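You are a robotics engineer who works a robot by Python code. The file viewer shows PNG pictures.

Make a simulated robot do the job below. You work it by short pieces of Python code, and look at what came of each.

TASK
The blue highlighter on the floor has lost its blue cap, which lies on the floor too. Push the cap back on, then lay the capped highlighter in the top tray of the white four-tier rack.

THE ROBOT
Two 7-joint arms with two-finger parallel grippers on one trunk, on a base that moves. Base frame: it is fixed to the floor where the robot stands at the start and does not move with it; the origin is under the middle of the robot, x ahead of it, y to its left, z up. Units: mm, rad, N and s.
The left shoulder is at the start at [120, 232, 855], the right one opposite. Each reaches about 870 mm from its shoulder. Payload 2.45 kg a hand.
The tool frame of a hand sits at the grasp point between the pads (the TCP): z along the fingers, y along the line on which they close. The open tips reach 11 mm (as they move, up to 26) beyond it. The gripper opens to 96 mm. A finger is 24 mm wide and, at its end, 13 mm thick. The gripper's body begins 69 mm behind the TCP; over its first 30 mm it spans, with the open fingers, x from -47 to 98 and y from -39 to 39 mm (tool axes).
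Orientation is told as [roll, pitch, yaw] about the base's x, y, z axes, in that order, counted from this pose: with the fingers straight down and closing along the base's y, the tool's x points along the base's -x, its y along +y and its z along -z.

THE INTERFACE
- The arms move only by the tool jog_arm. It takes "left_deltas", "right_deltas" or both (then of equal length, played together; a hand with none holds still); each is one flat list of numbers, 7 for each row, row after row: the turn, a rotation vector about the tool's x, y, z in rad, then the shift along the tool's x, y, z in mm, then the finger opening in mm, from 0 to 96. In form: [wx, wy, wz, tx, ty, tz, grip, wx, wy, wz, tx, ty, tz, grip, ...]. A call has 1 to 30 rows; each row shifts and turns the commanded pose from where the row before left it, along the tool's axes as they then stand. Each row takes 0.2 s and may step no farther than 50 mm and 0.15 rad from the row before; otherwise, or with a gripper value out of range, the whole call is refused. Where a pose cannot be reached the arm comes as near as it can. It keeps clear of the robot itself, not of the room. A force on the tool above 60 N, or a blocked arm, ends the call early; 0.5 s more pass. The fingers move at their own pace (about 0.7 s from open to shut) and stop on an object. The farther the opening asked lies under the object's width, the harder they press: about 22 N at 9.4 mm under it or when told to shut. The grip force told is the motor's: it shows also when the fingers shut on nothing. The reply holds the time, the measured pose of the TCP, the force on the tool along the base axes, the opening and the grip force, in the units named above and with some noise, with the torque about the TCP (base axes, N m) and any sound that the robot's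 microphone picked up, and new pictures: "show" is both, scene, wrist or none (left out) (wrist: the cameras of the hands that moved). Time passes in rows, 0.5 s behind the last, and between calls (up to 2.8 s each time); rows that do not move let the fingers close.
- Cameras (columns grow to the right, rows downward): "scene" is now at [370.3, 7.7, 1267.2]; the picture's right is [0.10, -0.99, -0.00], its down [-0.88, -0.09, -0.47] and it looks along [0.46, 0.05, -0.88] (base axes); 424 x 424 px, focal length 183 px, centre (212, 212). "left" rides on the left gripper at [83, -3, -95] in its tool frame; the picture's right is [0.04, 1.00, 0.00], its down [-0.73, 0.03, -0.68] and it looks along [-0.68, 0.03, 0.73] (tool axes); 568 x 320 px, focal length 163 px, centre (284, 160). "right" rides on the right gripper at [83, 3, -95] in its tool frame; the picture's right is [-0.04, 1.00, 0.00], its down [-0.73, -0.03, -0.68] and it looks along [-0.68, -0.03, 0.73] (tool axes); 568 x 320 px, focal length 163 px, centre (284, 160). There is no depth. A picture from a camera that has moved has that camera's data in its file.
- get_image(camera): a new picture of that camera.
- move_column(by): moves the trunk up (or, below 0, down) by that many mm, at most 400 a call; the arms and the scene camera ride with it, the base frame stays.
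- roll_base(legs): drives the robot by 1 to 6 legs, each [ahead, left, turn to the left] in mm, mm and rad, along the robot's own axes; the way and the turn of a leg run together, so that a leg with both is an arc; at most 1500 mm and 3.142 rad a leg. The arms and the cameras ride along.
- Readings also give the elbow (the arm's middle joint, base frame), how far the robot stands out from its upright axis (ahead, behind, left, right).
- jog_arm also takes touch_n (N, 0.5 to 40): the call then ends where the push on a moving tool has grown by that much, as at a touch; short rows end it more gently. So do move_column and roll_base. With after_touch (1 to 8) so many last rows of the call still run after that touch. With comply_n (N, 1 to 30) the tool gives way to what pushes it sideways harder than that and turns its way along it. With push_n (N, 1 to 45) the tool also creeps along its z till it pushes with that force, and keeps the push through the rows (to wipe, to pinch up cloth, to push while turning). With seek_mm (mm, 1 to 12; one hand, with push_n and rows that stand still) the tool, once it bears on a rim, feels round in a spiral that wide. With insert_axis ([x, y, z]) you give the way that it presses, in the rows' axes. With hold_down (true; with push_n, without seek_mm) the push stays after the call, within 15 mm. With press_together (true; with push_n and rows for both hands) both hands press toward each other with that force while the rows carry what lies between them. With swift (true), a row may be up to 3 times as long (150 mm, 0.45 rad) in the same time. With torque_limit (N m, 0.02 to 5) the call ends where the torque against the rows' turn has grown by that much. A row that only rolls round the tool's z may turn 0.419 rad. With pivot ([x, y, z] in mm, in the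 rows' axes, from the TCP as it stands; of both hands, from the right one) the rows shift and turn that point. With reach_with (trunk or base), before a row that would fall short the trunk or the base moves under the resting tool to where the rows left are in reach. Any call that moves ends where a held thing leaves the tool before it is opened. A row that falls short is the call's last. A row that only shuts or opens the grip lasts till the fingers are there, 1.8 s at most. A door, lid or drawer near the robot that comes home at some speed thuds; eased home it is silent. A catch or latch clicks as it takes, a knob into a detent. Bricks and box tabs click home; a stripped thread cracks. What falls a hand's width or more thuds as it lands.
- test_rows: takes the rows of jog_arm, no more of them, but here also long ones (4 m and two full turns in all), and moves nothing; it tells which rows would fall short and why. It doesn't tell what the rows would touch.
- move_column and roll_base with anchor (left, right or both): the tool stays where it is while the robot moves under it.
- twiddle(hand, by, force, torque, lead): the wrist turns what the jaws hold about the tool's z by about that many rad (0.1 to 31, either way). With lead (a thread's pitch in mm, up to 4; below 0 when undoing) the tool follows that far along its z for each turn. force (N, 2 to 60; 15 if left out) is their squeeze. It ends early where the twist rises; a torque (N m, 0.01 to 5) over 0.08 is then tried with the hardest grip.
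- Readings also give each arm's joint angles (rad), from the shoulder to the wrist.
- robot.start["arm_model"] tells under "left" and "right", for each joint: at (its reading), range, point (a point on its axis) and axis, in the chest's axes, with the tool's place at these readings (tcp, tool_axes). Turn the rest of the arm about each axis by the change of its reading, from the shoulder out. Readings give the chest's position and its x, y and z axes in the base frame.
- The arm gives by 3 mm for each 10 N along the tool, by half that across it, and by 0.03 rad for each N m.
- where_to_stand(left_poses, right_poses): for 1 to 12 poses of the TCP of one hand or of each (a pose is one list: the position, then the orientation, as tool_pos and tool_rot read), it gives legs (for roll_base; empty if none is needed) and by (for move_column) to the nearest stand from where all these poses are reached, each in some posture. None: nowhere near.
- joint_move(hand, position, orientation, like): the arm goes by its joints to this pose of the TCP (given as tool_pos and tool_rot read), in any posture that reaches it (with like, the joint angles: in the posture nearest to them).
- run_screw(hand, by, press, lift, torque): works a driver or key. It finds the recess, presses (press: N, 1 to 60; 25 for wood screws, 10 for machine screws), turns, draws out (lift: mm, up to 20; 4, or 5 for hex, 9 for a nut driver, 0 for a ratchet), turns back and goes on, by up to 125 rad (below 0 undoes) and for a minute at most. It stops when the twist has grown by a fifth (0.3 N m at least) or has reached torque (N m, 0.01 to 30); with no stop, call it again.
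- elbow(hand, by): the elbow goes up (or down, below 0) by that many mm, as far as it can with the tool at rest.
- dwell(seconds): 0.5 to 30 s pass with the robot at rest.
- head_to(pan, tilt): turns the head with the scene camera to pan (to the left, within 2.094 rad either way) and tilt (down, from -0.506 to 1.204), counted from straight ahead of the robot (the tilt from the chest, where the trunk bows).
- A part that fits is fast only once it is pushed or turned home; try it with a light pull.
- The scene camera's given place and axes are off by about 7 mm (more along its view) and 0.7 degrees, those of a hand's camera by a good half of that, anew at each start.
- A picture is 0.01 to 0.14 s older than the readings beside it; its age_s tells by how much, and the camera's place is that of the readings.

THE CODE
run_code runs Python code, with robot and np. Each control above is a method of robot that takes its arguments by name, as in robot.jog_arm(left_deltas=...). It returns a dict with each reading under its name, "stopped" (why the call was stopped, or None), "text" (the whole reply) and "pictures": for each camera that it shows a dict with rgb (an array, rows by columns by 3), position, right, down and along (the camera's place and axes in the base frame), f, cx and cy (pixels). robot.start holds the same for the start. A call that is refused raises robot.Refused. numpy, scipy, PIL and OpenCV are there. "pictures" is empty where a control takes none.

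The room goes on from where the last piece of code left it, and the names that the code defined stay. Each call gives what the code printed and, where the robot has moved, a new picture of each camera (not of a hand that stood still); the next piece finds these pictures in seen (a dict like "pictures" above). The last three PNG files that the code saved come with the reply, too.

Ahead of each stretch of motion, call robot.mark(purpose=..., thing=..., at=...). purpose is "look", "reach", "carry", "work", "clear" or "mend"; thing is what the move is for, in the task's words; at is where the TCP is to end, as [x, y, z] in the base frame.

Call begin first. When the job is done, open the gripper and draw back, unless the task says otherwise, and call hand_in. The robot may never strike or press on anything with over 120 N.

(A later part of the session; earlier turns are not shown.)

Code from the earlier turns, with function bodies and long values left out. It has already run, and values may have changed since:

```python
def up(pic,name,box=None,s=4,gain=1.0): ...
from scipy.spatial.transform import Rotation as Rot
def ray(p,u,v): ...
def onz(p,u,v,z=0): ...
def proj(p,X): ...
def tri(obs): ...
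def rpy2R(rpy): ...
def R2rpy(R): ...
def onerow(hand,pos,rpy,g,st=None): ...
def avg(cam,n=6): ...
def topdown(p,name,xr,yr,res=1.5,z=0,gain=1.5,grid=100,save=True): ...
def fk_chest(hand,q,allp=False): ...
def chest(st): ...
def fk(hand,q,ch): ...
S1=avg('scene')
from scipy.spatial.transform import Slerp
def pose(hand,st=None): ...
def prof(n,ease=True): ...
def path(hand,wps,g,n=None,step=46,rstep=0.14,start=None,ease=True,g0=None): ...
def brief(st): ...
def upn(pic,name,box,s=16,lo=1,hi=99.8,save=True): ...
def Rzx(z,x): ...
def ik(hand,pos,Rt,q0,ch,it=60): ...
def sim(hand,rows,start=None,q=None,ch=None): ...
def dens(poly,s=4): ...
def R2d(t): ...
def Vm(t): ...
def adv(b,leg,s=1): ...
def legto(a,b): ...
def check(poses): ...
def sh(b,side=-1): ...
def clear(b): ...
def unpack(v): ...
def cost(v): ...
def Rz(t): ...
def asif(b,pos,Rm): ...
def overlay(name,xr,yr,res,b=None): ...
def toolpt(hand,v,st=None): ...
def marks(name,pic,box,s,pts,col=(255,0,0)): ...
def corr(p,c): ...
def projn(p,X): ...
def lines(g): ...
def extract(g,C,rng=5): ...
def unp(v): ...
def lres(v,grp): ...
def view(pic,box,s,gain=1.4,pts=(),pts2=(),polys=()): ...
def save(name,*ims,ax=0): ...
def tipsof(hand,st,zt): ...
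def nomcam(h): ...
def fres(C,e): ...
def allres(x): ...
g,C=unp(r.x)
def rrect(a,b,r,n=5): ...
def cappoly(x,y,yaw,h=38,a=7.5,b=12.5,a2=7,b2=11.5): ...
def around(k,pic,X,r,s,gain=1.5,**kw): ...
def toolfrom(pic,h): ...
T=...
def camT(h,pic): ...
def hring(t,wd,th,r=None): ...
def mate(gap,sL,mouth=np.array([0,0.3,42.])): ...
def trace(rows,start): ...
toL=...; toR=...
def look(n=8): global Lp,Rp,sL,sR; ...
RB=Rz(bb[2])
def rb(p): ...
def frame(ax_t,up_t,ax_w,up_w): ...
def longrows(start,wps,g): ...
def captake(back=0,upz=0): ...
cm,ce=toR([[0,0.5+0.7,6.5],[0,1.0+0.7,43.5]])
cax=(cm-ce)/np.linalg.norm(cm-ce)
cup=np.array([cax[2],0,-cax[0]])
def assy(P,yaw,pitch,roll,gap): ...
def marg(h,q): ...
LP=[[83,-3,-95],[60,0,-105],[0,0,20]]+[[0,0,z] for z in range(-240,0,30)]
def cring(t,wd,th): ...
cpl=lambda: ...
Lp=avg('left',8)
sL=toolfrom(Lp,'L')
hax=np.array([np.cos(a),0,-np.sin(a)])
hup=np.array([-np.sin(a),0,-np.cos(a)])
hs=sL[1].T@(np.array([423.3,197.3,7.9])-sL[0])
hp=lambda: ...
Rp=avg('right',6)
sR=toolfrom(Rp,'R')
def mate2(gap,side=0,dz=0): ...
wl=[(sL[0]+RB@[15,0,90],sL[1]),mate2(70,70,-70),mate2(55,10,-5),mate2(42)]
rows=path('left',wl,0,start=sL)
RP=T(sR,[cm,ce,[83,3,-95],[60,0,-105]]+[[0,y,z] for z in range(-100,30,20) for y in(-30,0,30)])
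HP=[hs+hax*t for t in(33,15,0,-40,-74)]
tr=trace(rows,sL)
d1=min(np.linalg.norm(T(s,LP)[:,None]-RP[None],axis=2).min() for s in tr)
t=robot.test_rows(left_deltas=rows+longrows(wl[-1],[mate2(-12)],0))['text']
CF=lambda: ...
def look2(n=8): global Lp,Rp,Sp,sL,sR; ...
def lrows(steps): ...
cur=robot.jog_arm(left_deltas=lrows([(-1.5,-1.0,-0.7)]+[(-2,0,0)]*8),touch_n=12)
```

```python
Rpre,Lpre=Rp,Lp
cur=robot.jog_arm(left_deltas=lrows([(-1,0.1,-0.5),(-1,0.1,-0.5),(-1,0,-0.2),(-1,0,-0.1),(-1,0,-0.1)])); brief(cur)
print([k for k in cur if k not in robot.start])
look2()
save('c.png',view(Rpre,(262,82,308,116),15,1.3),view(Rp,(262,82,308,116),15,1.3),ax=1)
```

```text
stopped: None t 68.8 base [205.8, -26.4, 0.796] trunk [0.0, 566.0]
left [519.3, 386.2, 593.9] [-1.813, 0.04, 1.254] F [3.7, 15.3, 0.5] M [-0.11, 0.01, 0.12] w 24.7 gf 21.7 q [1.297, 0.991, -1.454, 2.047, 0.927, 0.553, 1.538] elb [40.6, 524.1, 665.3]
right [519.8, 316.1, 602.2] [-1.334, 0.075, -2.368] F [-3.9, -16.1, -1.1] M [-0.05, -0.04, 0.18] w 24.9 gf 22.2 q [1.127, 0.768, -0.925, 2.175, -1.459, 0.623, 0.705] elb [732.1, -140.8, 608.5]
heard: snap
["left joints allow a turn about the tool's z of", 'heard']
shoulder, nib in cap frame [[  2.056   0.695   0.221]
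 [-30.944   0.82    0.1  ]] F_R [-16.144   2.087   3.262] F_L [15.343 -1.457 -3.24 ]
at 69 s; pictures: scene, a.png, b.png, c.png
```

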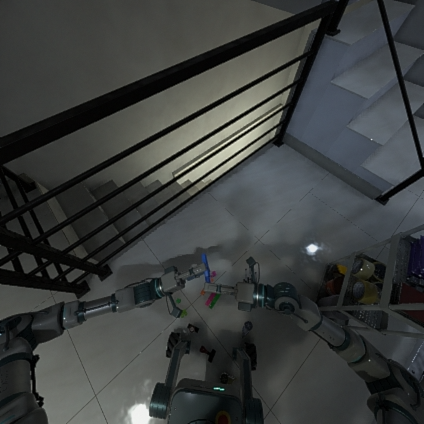

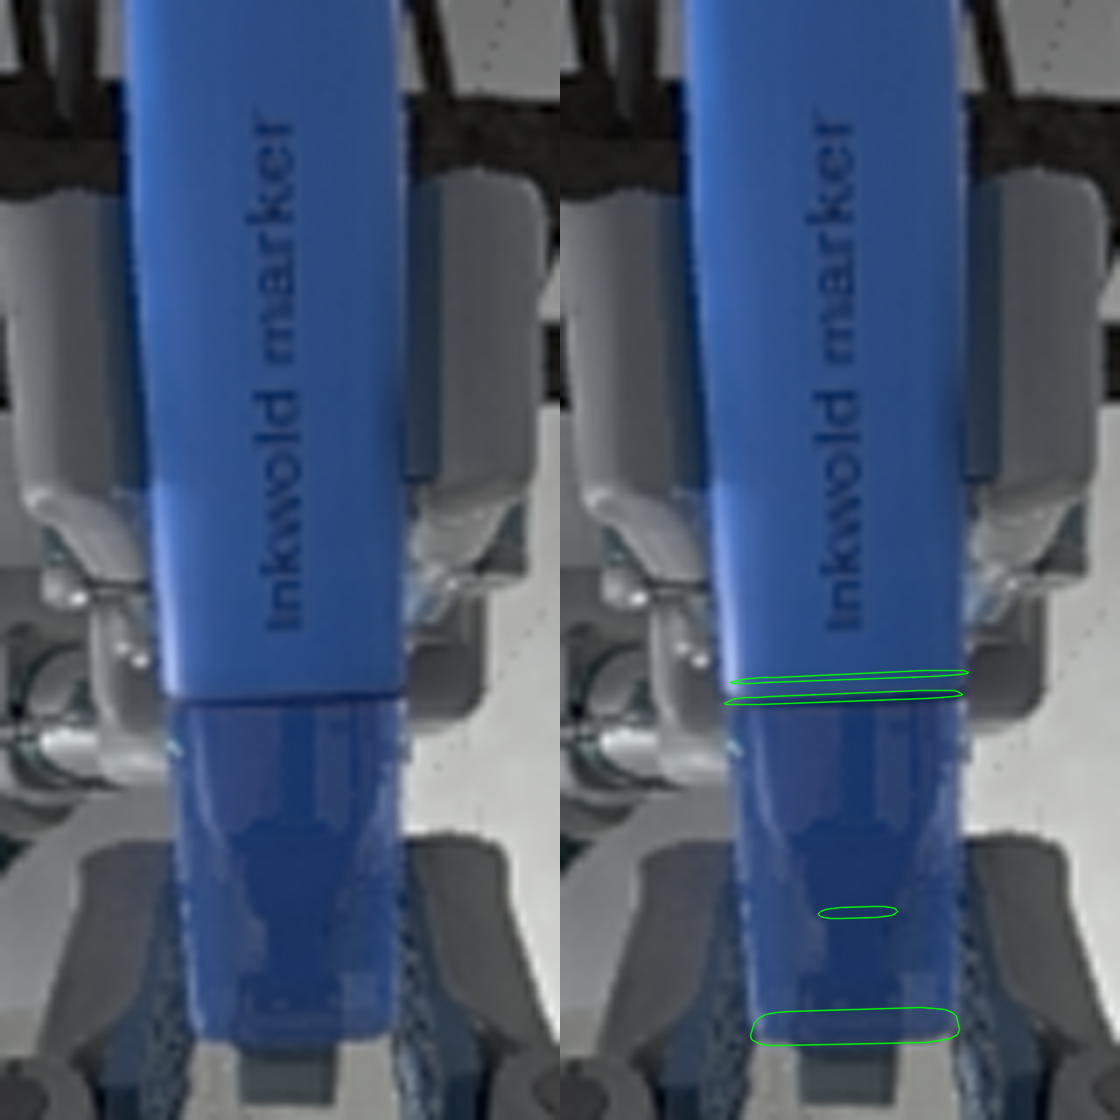

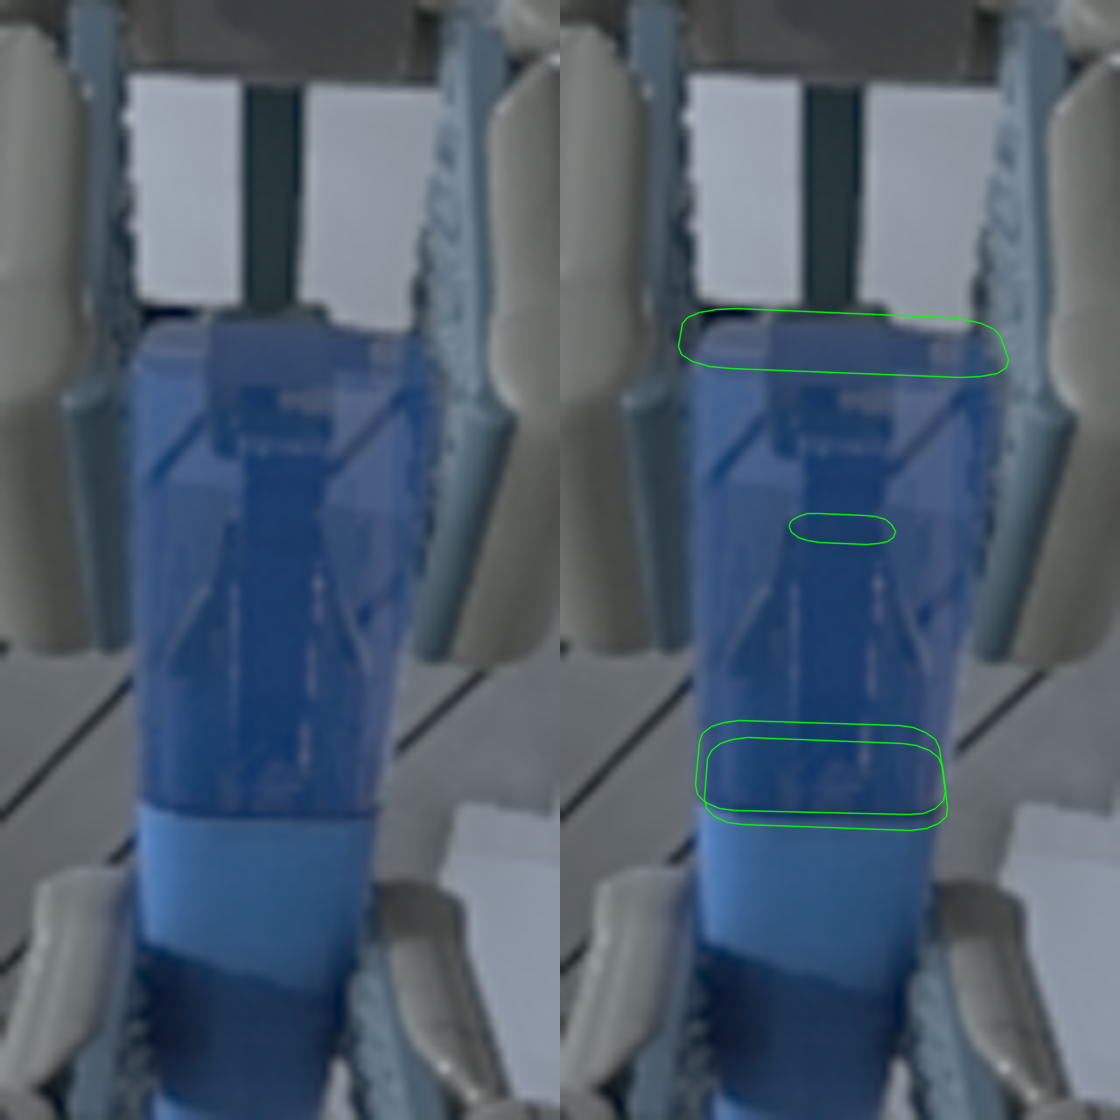

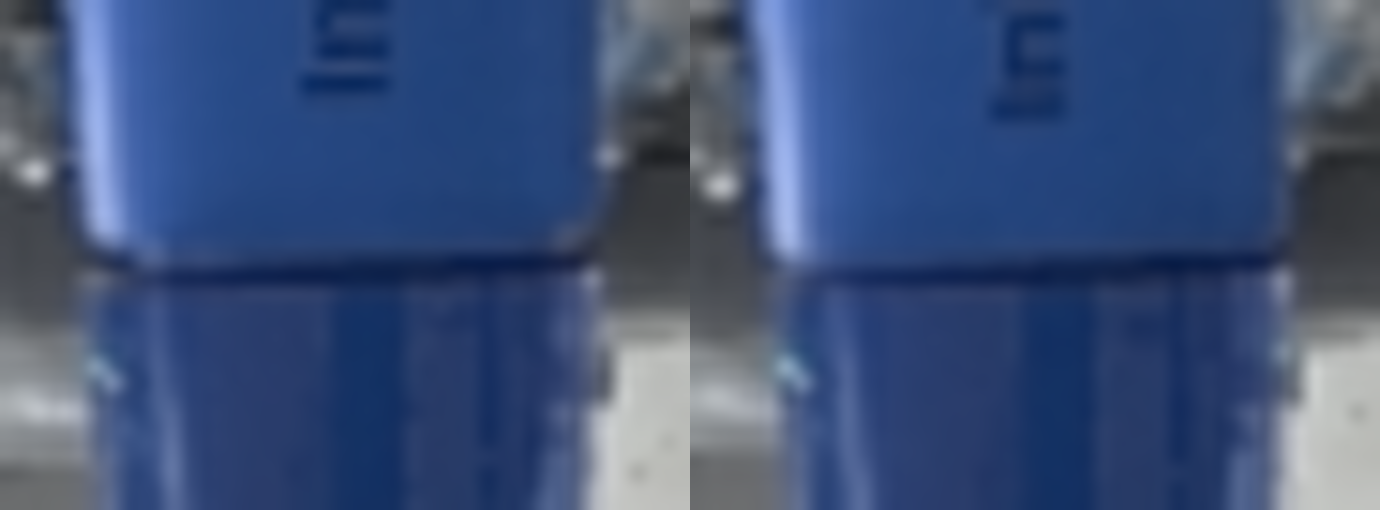

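```python
Rpre=Rp
cur=robot.jog_arm(left_deltas=lrows([(3.5,-0.1,0.1),(3.5,-0.1,0.1),(2,0,0),(1.2,0,0),(0,0,0),(0,0,0),(0,0,0)])); brief(cur)
print({k:cur[k] for k in cur if k not in robot.start})
look2()
save('c.png',view(Rpre,(262,82,308,116),15,1.3),view(Rp,(262,82,308,116),15,1.3),ax=1)
save('b.png',view(Sp,(264,200,424,400),6,1.6))
```

```text
stopped: None t 70.3 base [205.8, -26.4, 0.796] trunk [0.0, 566.0]
left [521.8, 389.9, 593.3] [-1.814, 0.04, 1.242] F [1.3, 2.8, 0.4] M [0.01, -0.04, -0.07] w 24.7 gf 21.5 q [1.318, 0.986, -1.466, 2.028, 0.904, 0.56, 1.574] elb [41.3, 524.8, 662.6]
right [521.3, 319.2, 601.3] [-1.334, 0.078, -2.378] F [0.4, -2.8, -1.5] M [-0.14, 0.05, 0.06] w 24.9 gf 22.5 q [1.133, 0.763, -0.927, 2.168, -1.47, 0.618, 0.714] elb [729.9, -135.0, 602.8]
{'left_mean force': [0.12, 2.58, 0.94], 'right_mean force': [0.03, -2.34, -1.56], "left joints allow a turn about the tool's z of": [6.283, -1.571]}
shoulder, nib in cap frame [[  2.42    0.096   2.228]
 [-30.579   0.168   2.042]] F_R [-2.305  1.869  1.201] F_L [ 3.082 -0.434 -0.002]
at 70 s; pictures: scene, right, left, a.png, c.png, b.png
```

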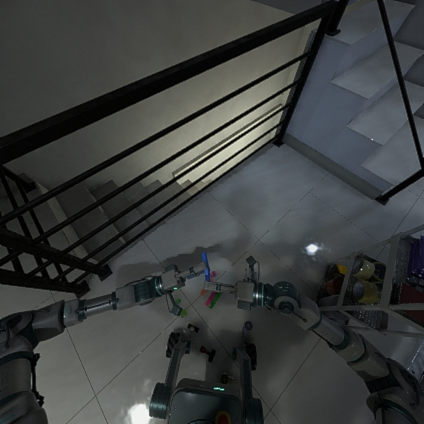

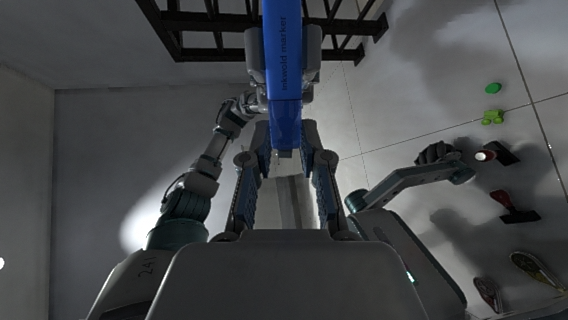

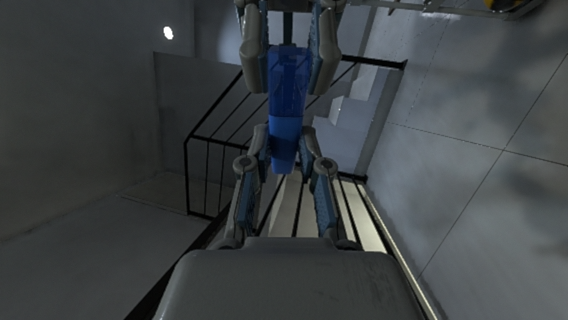

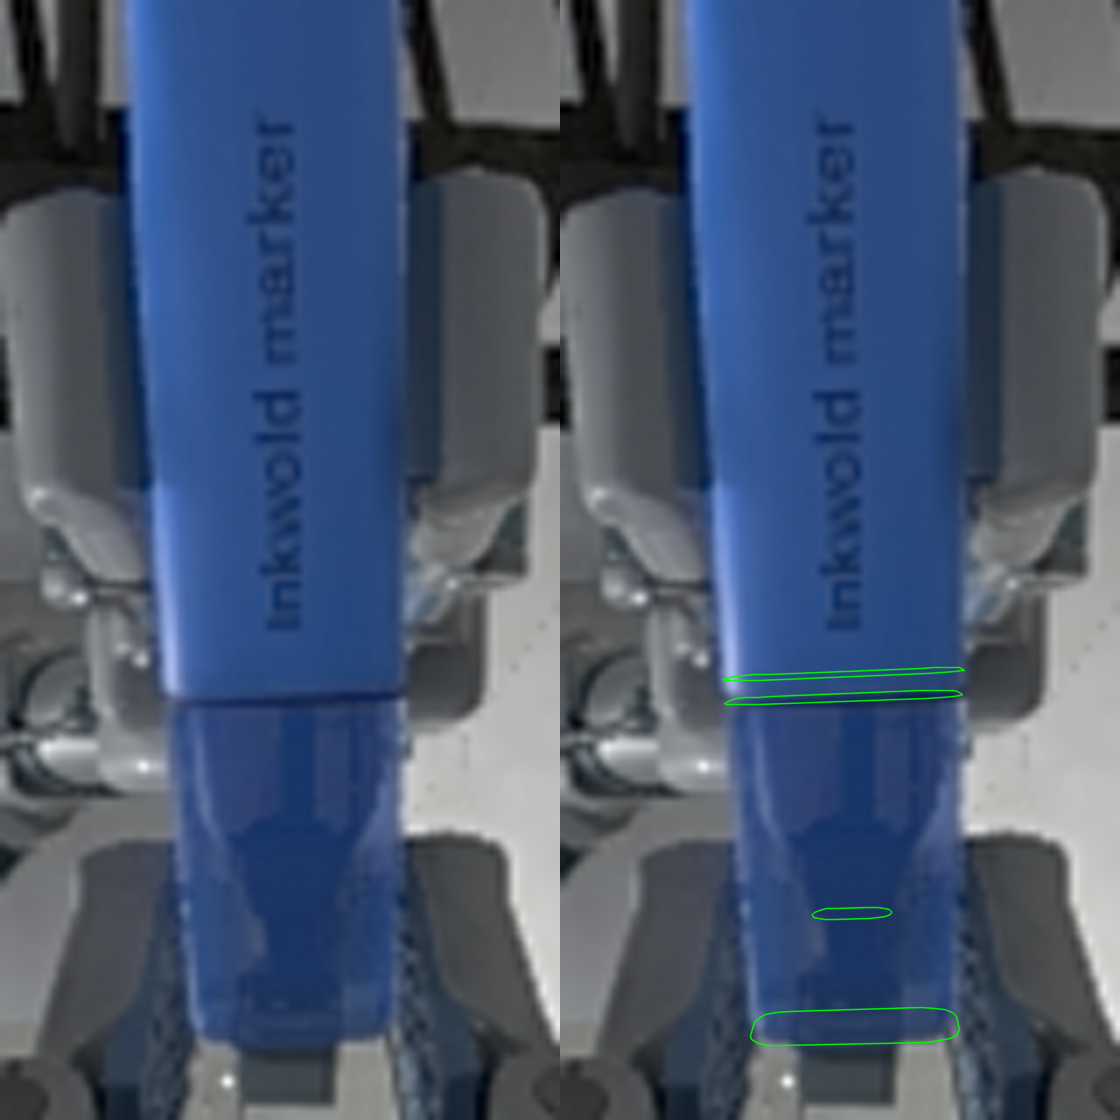

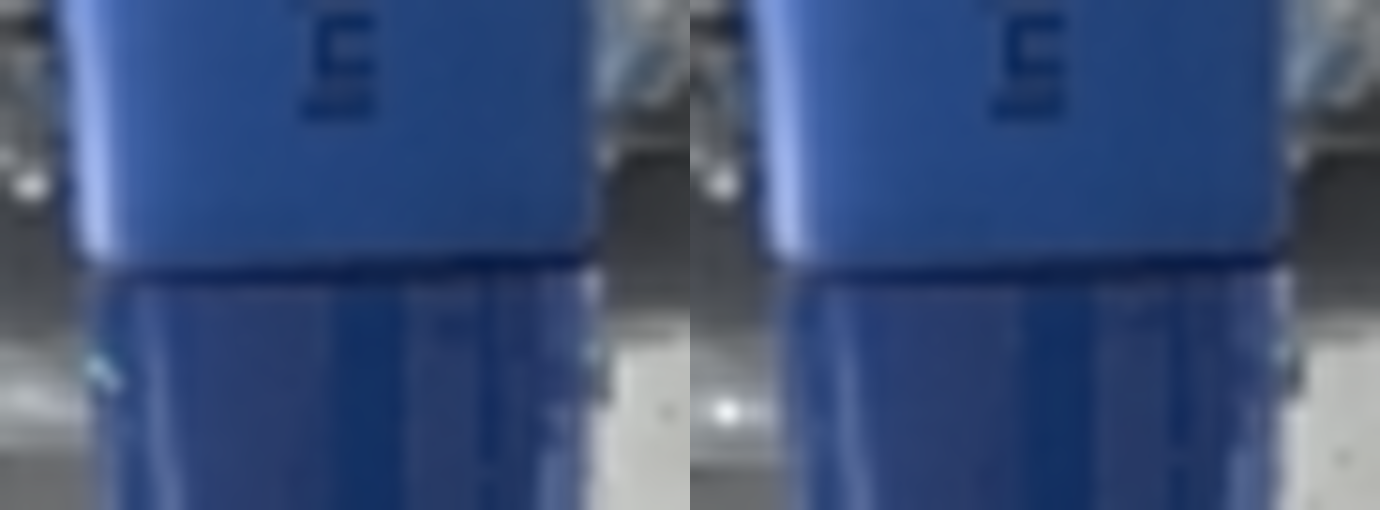

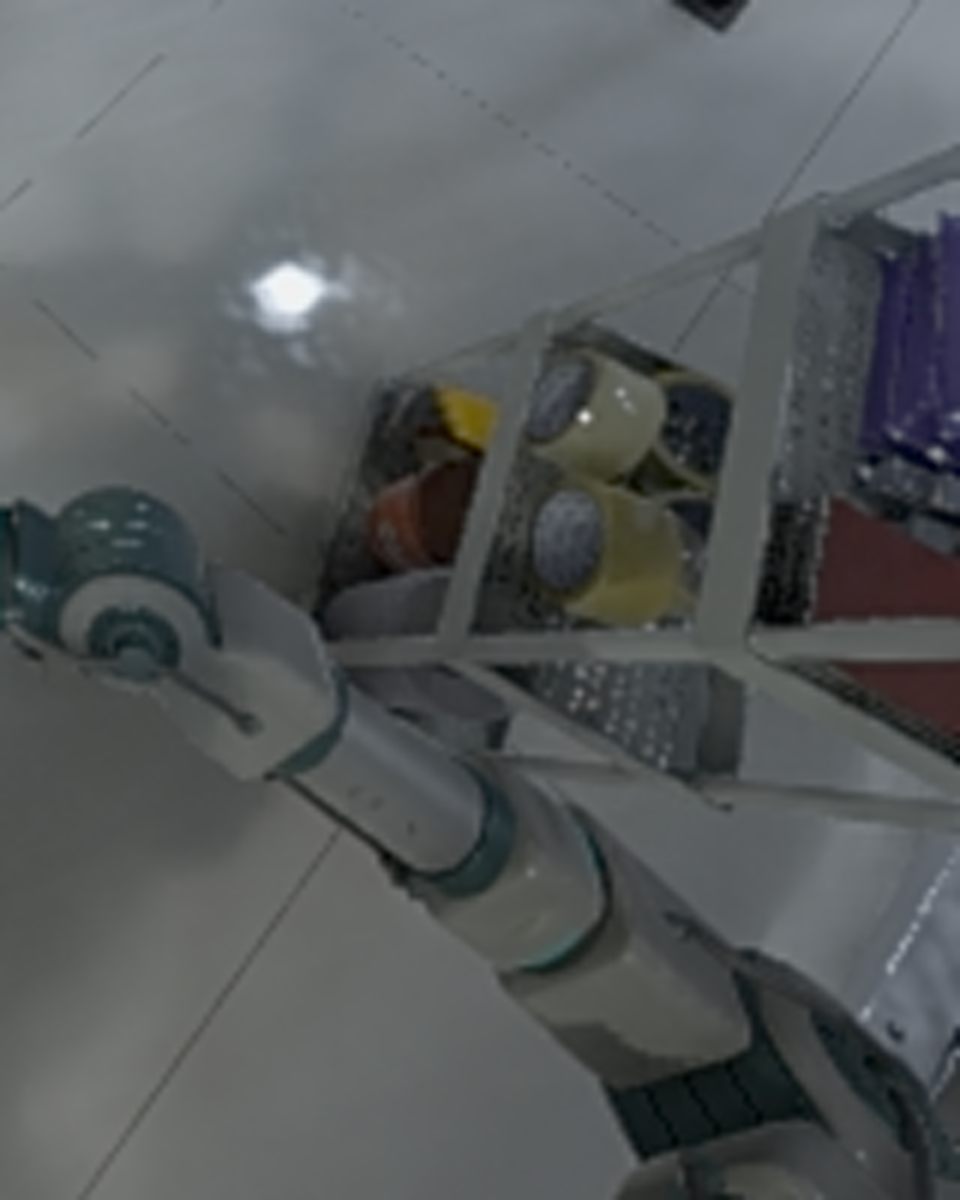

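```python
cur=robot.jog_arm(left_deltas=lrows([(2.2,-0.3,-0.1),(2.0,-0.3,-0.1),(0,0,0),(0,0,0),(0,0,0)])); brief(cur)
print({k:cur[k] for k in cur if k not in robot.start})
look2()
print(np.array(cur['left_mean force'])@sR[1]@CF(),np.array(cur['right_mean force'])@sR[1]@CF())
save('c.png',view(Rpre,(262,82,308,116),15,1.3),view(Rp,(262,82,308,116),15,1.3),ax=1)
```

```text
stopped: None t 71.4 base [205.8, -26.4, 0.796] trunk [0.0, 566.0]
left [524.4, 392.9, 593.5] [-1.815, 0.035, 1.243] F [-3.1, -4.1, 0.5] M [0.03, -0.02, -0.16] w 24.7 gf 21.4 q [1.326, 0.984, -1.47, 2.021, 0.895, 0.565, 1.588] elb [42.1, 525.9, 666.2]
right [523.0, 322.7, 602.9] [-1.333, 0.08, -2.383] F [2.6, 4.8, -1.5] M [-0.11, 0.0, 0.0] w 24.9 gf 22.2 q [1.134, 0.759, -0.927, 2.164, -1.473, 0.616, 0.716] elb [731.1, -135.0, 606.0]
{'left_mean force': [-2.41, -4.03, 1.73], 'right_mean force': [2.26, 4.04, -1.36], "left joints allow a turn about the tool's z of": [6.283, -1.571]}
shoulder, nib in cap frame [[  0.297   0.826   0.808]
 [-32.703   0.945   0.643]] F_R [ 5.463  1.466 -0.236] F_L [-5.063 -0.686 -0.75 ]
[-4.692 -1.736  0.118] [ 4.631  1.344 -0.16 ]
at 71 s; pictures: scene, a.png, b.png, c.png
```

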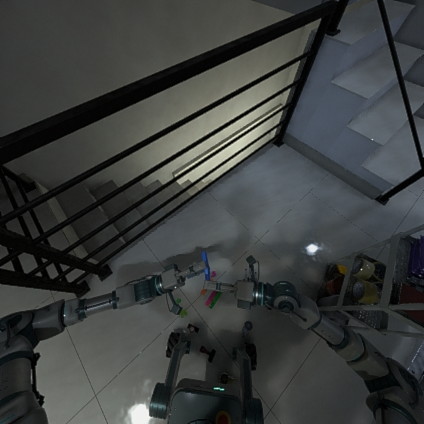

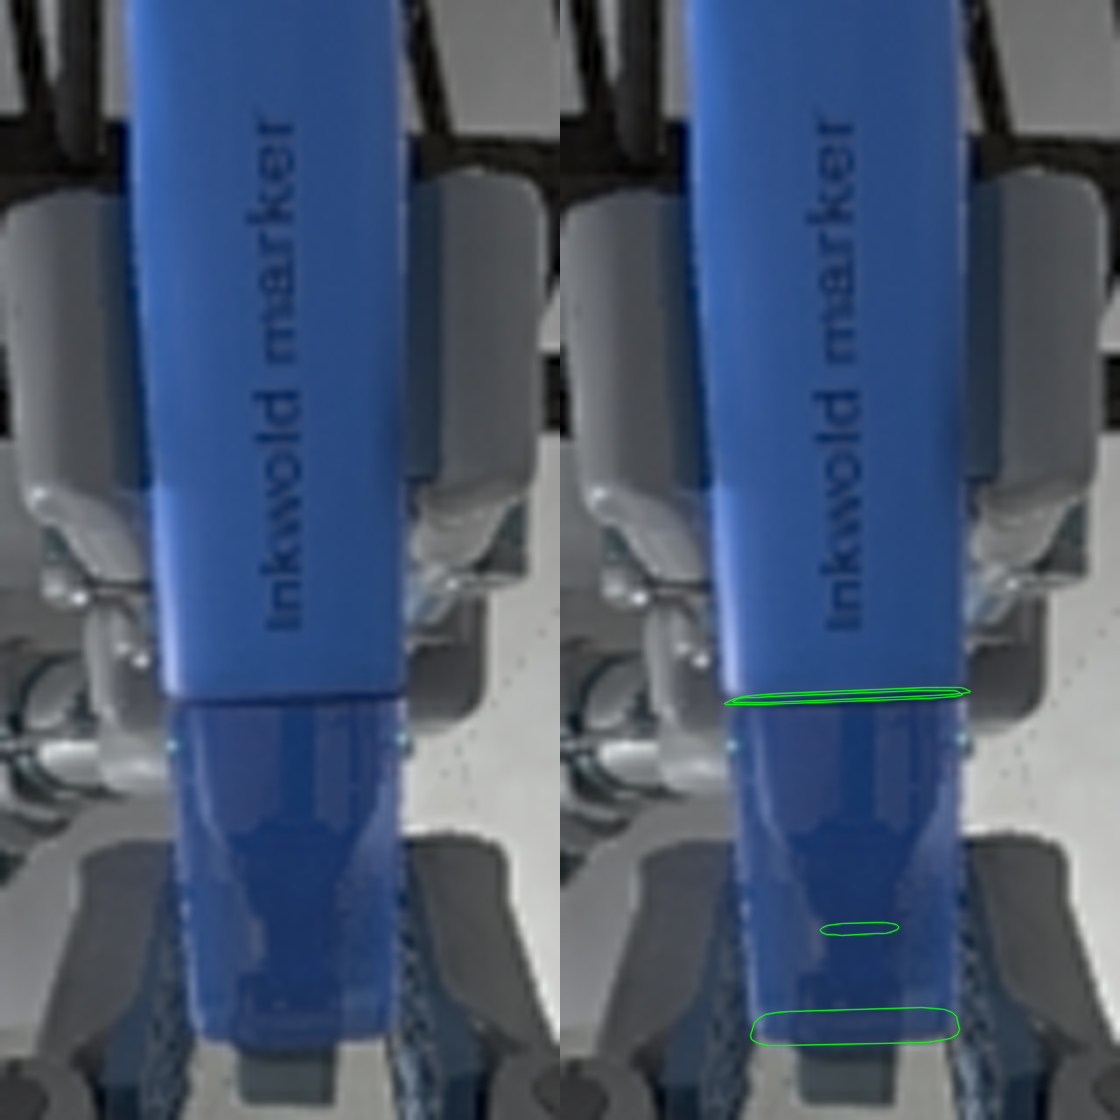

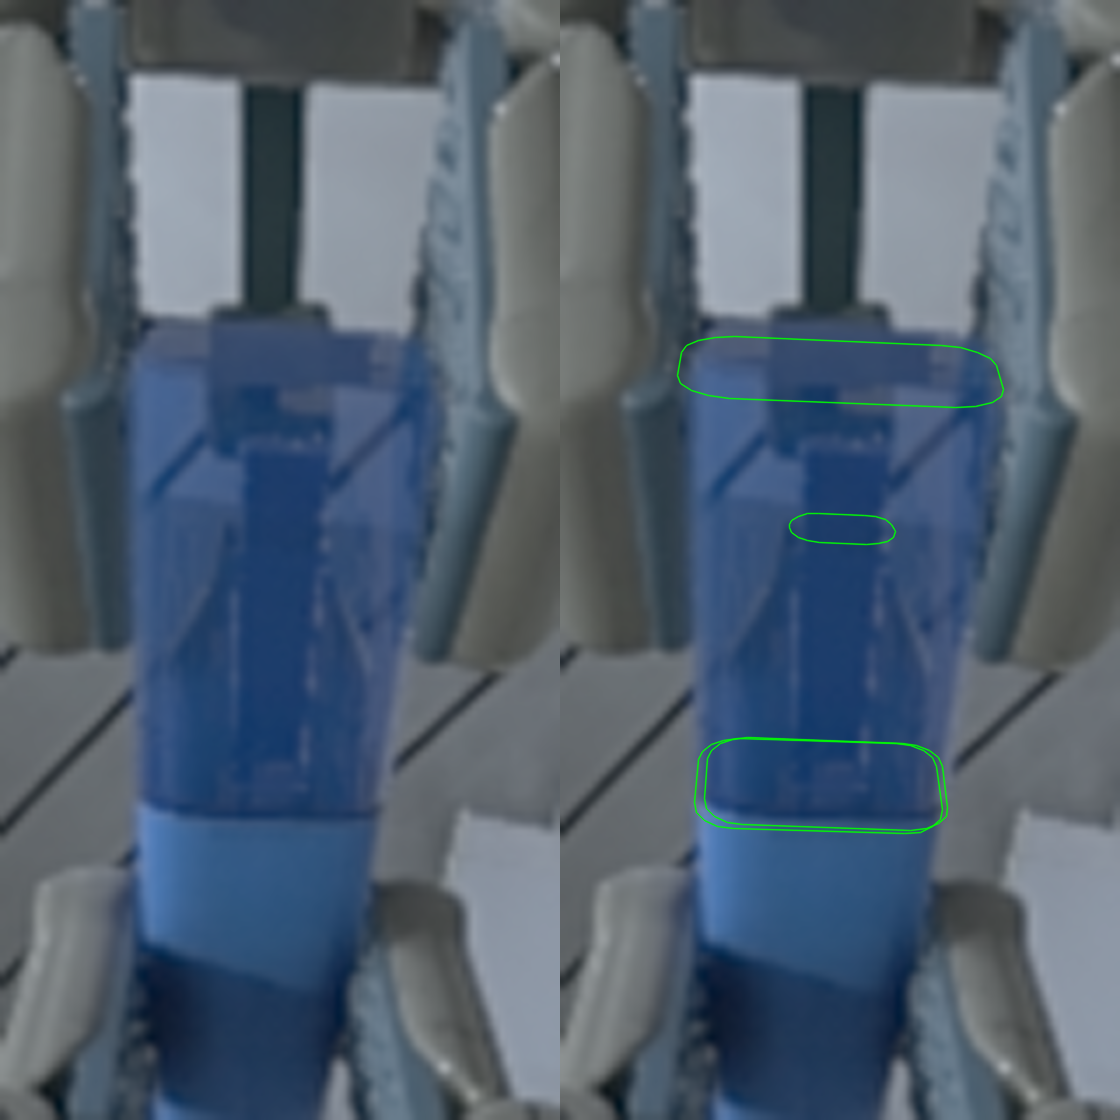

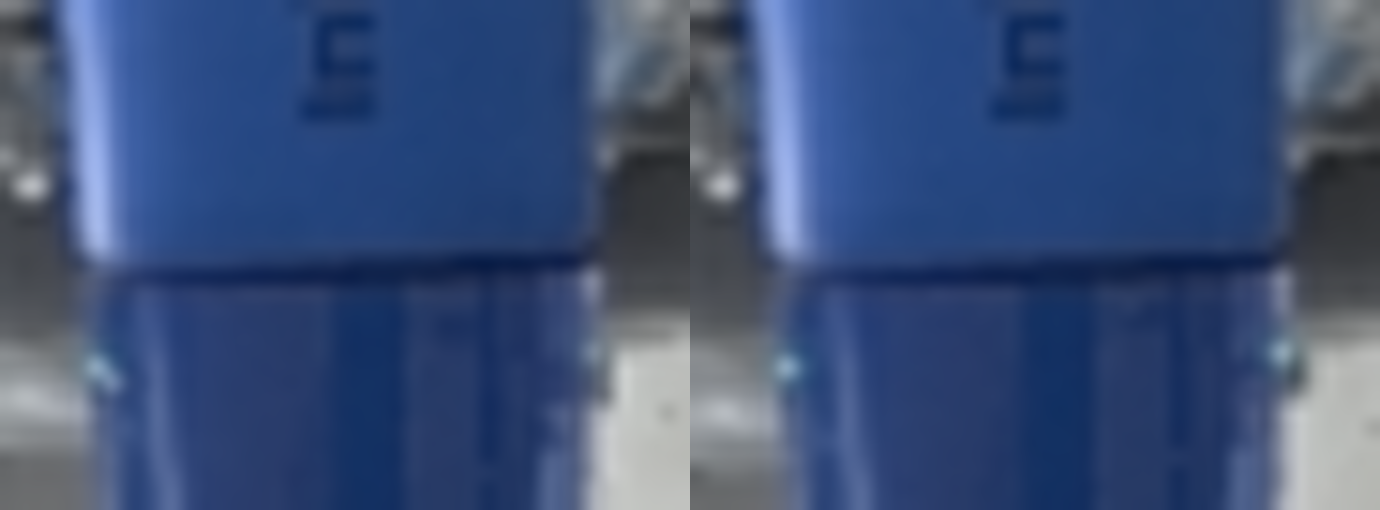

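```python
robot.mark(purpose="look",thing="top tray of the white four-tier rack",at=[float(x) for x in sR[0]])
cur=robot.head_to(pan=-0.8,tilt=0.95);print(cur['head pan, tilt'])
S2=avg('scene',8);print({k:v for k,v in S2.items() if k!='rgb'})
S1c=corr(S1,C['S']);S2c=corr(S2,C['S'])
cor=[onz(S1c,205+x/7,65+y/7,786) for x,y in((345,503),(690,437),(452,108),(172,150))];print(cor)
save('a.png',view(S2c,(0,0,424,424),3,1.6,pts=cor))
```

```text
[-0.799, 0.948]
{'position': array([ 524.3,  221. , 1229.4]), 'right': array([-0.002, -1.   ,  0.005]), 'down': array([-0.815, -0.001, -0.58 ]), 'along': array([ 0.58 , -0.005, -0.815]), 'f': 182.9, 'cx': 212.0, 'cy': 212.0, 'age_s': 0.042}
[array([942.765, -71.968, 786.   ]), array([1009.1  , -243.897,  786.   ]), array([1302.516, -134.584,  786.   ]), array([1239.853,   33.338,  786.   ])]
at 73 s; pictures: scene, a.png
```

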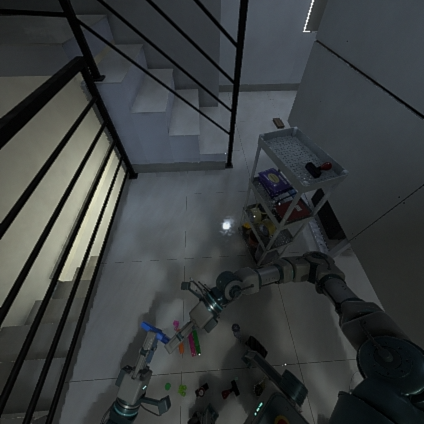

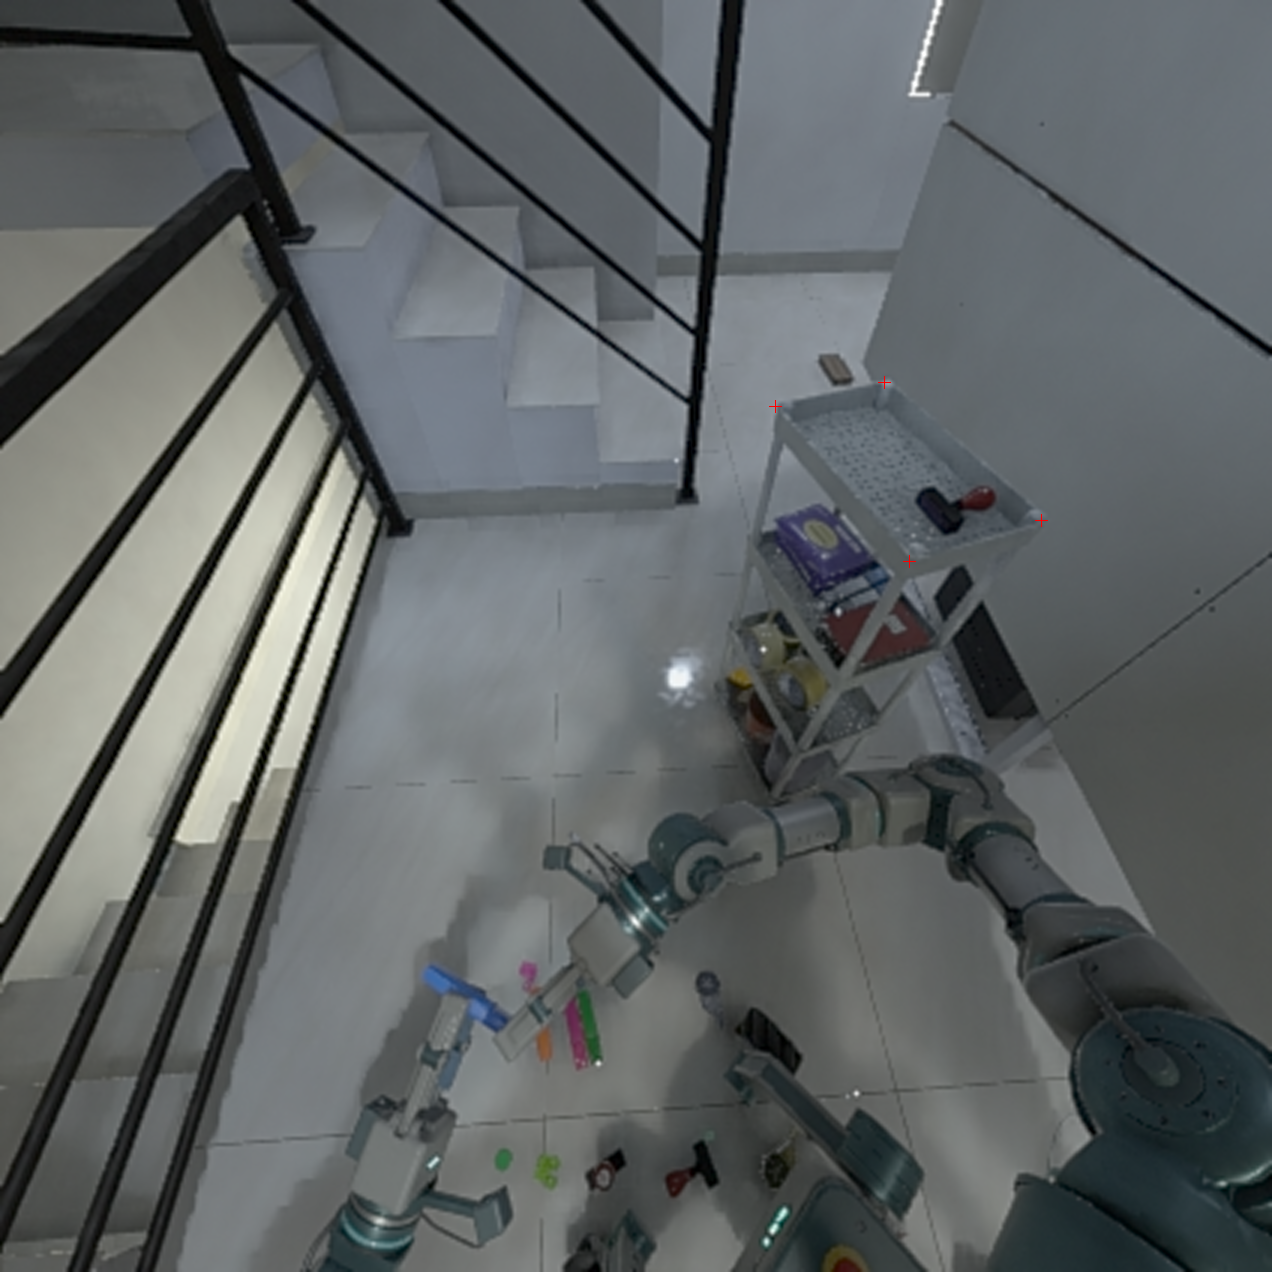

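```python
save('a.png',topdown(S1c,'',(900,1360),(-300,100),res=0.6,z=745,grid=50,gain=1.6,save=False),topdown(S2c,'',(900,1360),(-300,100),res=0.6,z=745,grid=50,gain=1.6,save=False),ax=1)
print(tri([(S1c,205+575/7,65+385/7),(S2c,980/3,498/3)]),tri([(S1c,205+470/7,65+405/7),(S2c,940/3,509/3)]))
ctr=np.mean(cor,0);tx=(cor[3]+cor[2]-cor[0]-cor[1]);tx/=np.linalg.norm(tx);ty=np.cross([0,0,1],tx);print(ctr,tx)
Rt=frame(cax,cup,tx,[0,0,1])
Mt=ctr+tx*5+ty*15;Mt[2]=745+9
tp=Mt-Rt@cm;print(tp,R2rpy(Rt))
def rackdist(P):
    d=np.atleast_2d(P)-ctr;q=np.c_[np.abs(d@tx)-162,np.abs(d@ty)-95,d[:,2]];return np.linalg.norm(np.maximum(q,0),axis=1)
def audit(rows,start):
    q=cur['right_joint angles'];ch=chest(cur)
    for s in trace(rows,start)[2::3]:
        q,e,_=ik('right',s[0],s[1],q,ch,20);_,_,pts,_=fk('right',q,ch)
        fa=np.linspace(pts[3],pts[5],8)
        print(np.round(s[0]),q,round(e),'elb',np.round(pts[3]),'forearm',int(rackdist(fa).min()),'hand',int(rackdist(T(s,[cm+cax*75,ce,[83,3,-95],[-47,0,-69]])).min()))
Rmid=Slerp([0,1],Rot.from_matrix(np.array([sR[1],Rt])))
wr=[(sR[0]+sR[1]@cup*25+[0,0,10],sR[1]),(np.array([790,290,800.]),Rmid(0.5).as_matrix()),(np.array([990,120,870.]),Rmid(0.85).as_matrix()),(tp+[0,0,90],Rt)]
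rows=path('right',wr,0,start=sR);dn=path('right',[(tp-[0,0,8],Rt)],0,start=wr[-1],n=3)
print(len(rows)//7,robot.test_rows(right_deltas=rows+dn)['text']);audit(rows+dn,sR)
```

```text
(array([1056.263, -193.446,  777.761]), [array([ 0., -0.]), array([-0.,  0.])]) (array([1035.864, -138.308,  777.26 ]), [array([ 0.1, -0.2]), array([-0.1,  0.2])])
[1123.558 -104.278  786.   ] [0.94  0.342 0.   ]
[1089.142 -100.826  767.426] [ 0.     0.347 -2.793]
20 every row is in reach
[538. 314. 614.] [ 1.144  0.791 -0.893  2.151 -1.384  0.643  0.666] 0 elb [ 735. -142.  613.] forearm 214 hand 465
[567. 309. 636.] [ 1.224  0.855 -0.872  2.167 -1.381  0.688  0.763] 0 elb [ 752. -148.  639.] forearm 197 hand 443
[603. 306. 663.] [ 1.35   0.916 -0.86   2.164 -1.392  0.774  0.897] 0 elb [ 771. -150.  672.] forearm 178 hand 420
[640. 303. 690.] [ 1.477  0.955 -0.851  2.131 -1.383  0.887  0.989] 0 elb [ 784. -149.  701.] forearm 164 hand 399
[677. 300. 717.] [ 1.608  0.973 -0.855  2.071 -1.369  1.015  1.048] 0 elb [ 794. -144.  728.] forearm 152 hand 381
[714. 296. 744.] [ 1.743  0.972 -0.875  1.988 -1.36   1.151  1.081] 0 elb [ 801. -136.  754.] forearm 141 hand 367
[751. 293. 771.] [ 1.882  0.957 -0.915  1.884 -1.36   1.285  1.09 ] 0 elb [ 807. -125.  781.] forearm 133 hand 359
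[788. 290. 799.] [ 2.024  0.93  -0.975  1.76  -1.372  1.41   1.077] 0 elb [ 810. -112.  809.] forearm 133 hand 350
[822. 263. 811.] [ 2.107  0.974 -1.024  1.703 -1.364  1.489  1.03 ] 0 elb [ 809. -127.  827.] forearm 139 hand 319
[856. 234. 823.] [ 2.189  1.011 -1.078  1.639 -1.372  1.566  0.972] 0 elb [ 807. -139.  843.] forearm 149 hand 289
[890. 205. 835.] [ 2.27   1.036 -1.136  1.565 -1.398  1.639  0.905] 0 elb [ 804. -148.  857.] forearm 159 hand 262
[923. 177. 847.] [ 2.347  1.049 -1.194  1.48  -1.442  1.706  0.828] 0 elb [ 802. -154.  870.] forearm 168 hand 238
[957. 148. 859.] [ 2.42   1.051 -1.251  1.384 -1.503  1.763  0.74 ] 0 elb [ 799. -157.  882.] forearm 177 hand 210
[991. 119. 870.] [ 2.484  1.043 -1.304  1.279 -1.578  1.805  0.642] 0 elb [ 797. -157.  893.] forearm 185 hand 177
[1009.   77.  868.] [ 2.503  1.106 -1.32   1.268 -1.614  1.821  0.565] 0 elb [ 793. -178.  890.] forearm 187 hand 134
[1028.   35.  865.] [ 2.512  1.159 -1.32   1.241 -1.663  1.837  0.479] 0 elb [ 789. -195.  886.] forearm 188 hand 96
[1047.   -7.  863.] [ 2.515  1.203 -1.309  1.2   -1.724  1.847  0.383] 0 elb [ 785. -209.  882.] forearm 189 hand 66
[1066.  -49.  860.] [ 2.515  1.237 -1.291  1.141 -1.793  1.849  0.279] 0 elb [ 781. -220.  879.] forearm 190 hand 59
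[1081.  -82.  858.] [ 2.513  1.255 -1.271  1.081 -1.855  1.844  0.19 ] 0 elb [ 779. -226.  877.] forearm 189 hand 58
[1089. -101.  857.] [ 2.508  1.261 -1.252  1.041 -1.894  1.839  0.136] 0 elb [ 778. -228.  877.] forearm 188 hand 58
[1089. -101.  825.] [ 2.41   1.32  -1.234  1.122 -1.855  1.776  0.176] 0 elb [ 774. -243.  860.] forearm 171 hand 25
[1089. -101.  792.] [ 2.311  1.369 -1.223  1.187 -1.819  1.703  0.207] 0 elb [ 769. -256.  847.] forearm 153 hand 0
[1089. -101.  759.] [ 2.215  1.41  -1.218  1.238 -1.787  1.622  0.234] 0 elb [ 763. -267.  838.] forearm 134 hand 0
at 73 s; pictures: scene, a.png
```

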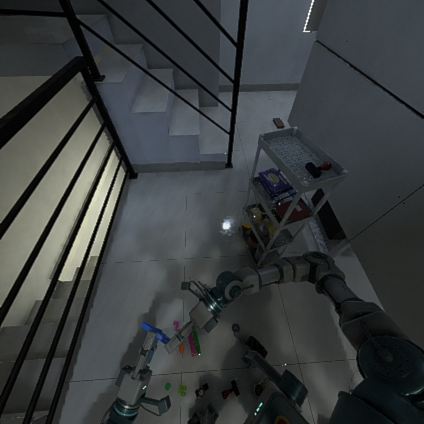

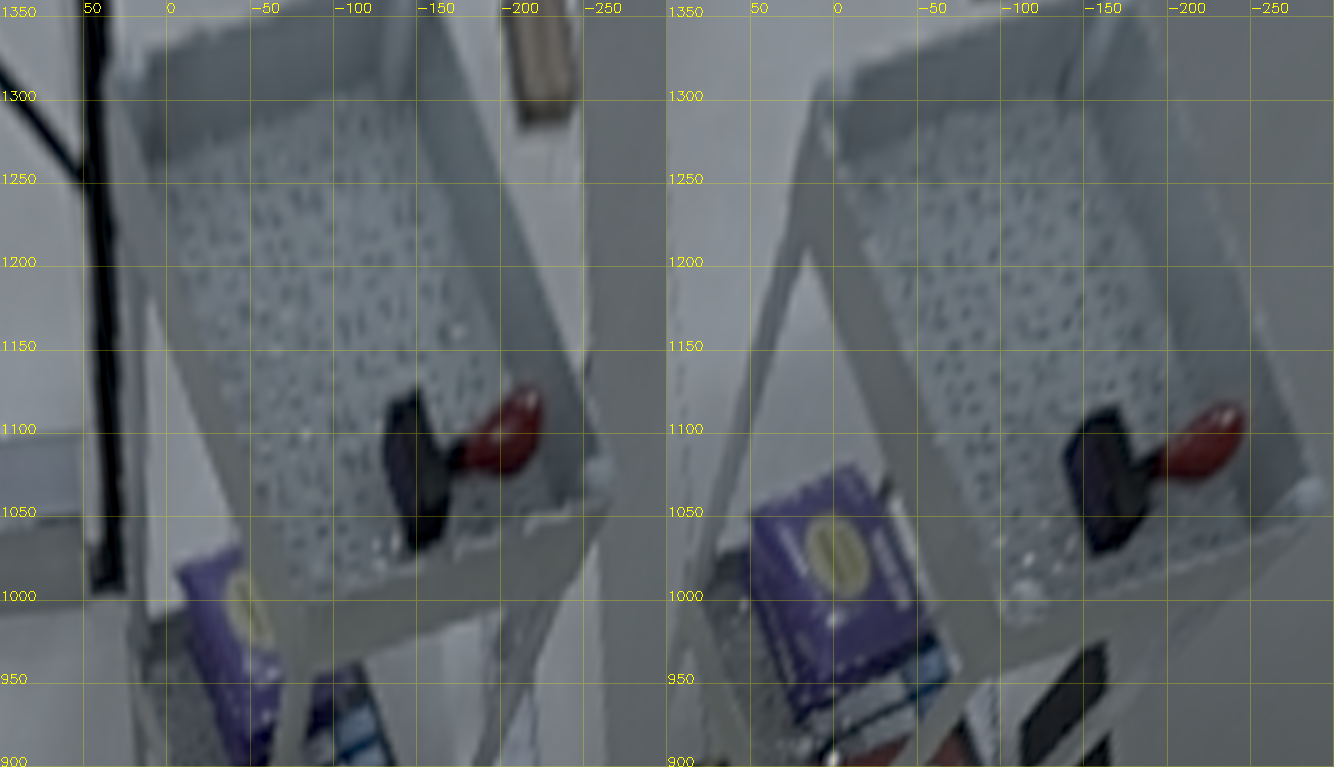

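```python
Mt=ctr+tx*32+ty*10;Mt[2]=760+9;tp=Mt-Rt@cm;print(tp)
wr=[(sR[0]+sR[1]@cup*25+[0,0,5],sR[1]),(np.array([790,280,800.]),Rmid(0.5).as_matrix()),(np.array([990,110,870.]),Rmid(0.85).as_matrix()),(tp+[0,0,70],Rt)]
rr=path('right',wr,0,start=sR);n=len(rr)//7
lend=sL[0]-sL[1][:,2]*100
rl=path('left',[(lend,sL[1])],60,start=sL,n=5)+[0,0,0,0,0,0,60]*(n-5)
t=robot.test_rows(left_deltas=rl+[0,0,0,0,0,0,60],right_deltas=rr+longrows(wr[-1],[(tp-[0,0,20],Rt)],0))['text'];print(n,t)
if t.startswith('every'):
    robot.mark(purpose="clear",thing="capped highlighter",at=[float(x) for x in lend])
    cur=robot.jog_arm(left_deltas=lrows([(-2.7,-0.4,0)])+[0,0,0,0,0,0,48]); brief(cur)
    if cur['stopped'] is None and cur['right_gripper_width']>22 and cur['left_gripper_width']>40:
        robot.mark(purpose="carry",thing="capped highlighter",at=[float(x) for x in tp])
        cur=robot.jog_arm(left_deltas=rl,right_deltas=rr); brief(cur)
    Rp=avg('right',8);sR=toolfrom(Rp,'R');Sp=avg('scene',6)
    save('a.png',view(corr(Rp,C['R']),(0,0,568,320),2.5,1.4))
    save('b.png',view(Rpre,(244,0,324,160),6,1.3),view(Rp,(244,0,324,160),6,1.3),ax=1)
    save('c.png',view(corr(Sp,C['S']),(230,60,380,210),7,1.7,pts=[Mt-tx*37,Mt+tx*74],pts2=T(sR,[ce,cm+cax*74])))
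```

```text
[1116.226  -96.303  782.426]
20 every row is in reach
stopped: None t 73.7 base [205.8, -26.4, 0.796] trunk [0.0, 566.0]
left [521.0, 391.0, 593.4] [-1.814, 0.039, 1.252] F [0.1, 0.6, -0.8] M [0.0, 0.01, 0.02] w 47.7 gf 0.0 q [1.314, 0.986, -1.459, 2.028, 0.909, 0.56, 1.569] elb [45.3, 523.3, 662.5]
right [521.2, 320.4, 603.5] [-1.336, 0.083, -2.38] F [-0.5, -0.7, -0.5] M [-0.02, 0.03, -0.01] w 24.9 gf 21.9 q [1.131, 0.761, -0.927, 2.168, -1.473, 0.614, 0.712] elb [726.8, -138.4, 605.0]
stopped: None t 78.8 base [205.8, -26.4, 0.796] trunk [0.0, 566.0]
left [430.3, 422.7, 570.2] [-1.812, 0.039, 1.252] F [-0.4, 0.2, -0.1] M [-0.02, -0.01, -0.04] w 59.7 gf 0.0 q [1.267, 1.21, -1.548, 2.025, 0.735, 0.799, 1.709] elb [-22.1, 515.6, 707.2]
right [1115.6, -99.2, 854.3] [-0.002, 0.347, -2.79] F [0.3, -0.6, 0.8] M [-0.02, 0.01, -0.01] w 24.9 gf 21.9 q [2.475, 1.183, -1.159, 0.881, -1.981, 1.826, 0.038] elb [786.6, -201.4, 880.7]
at 79 s; pictures: scene, right, left, a.png, b.png, c.png
```

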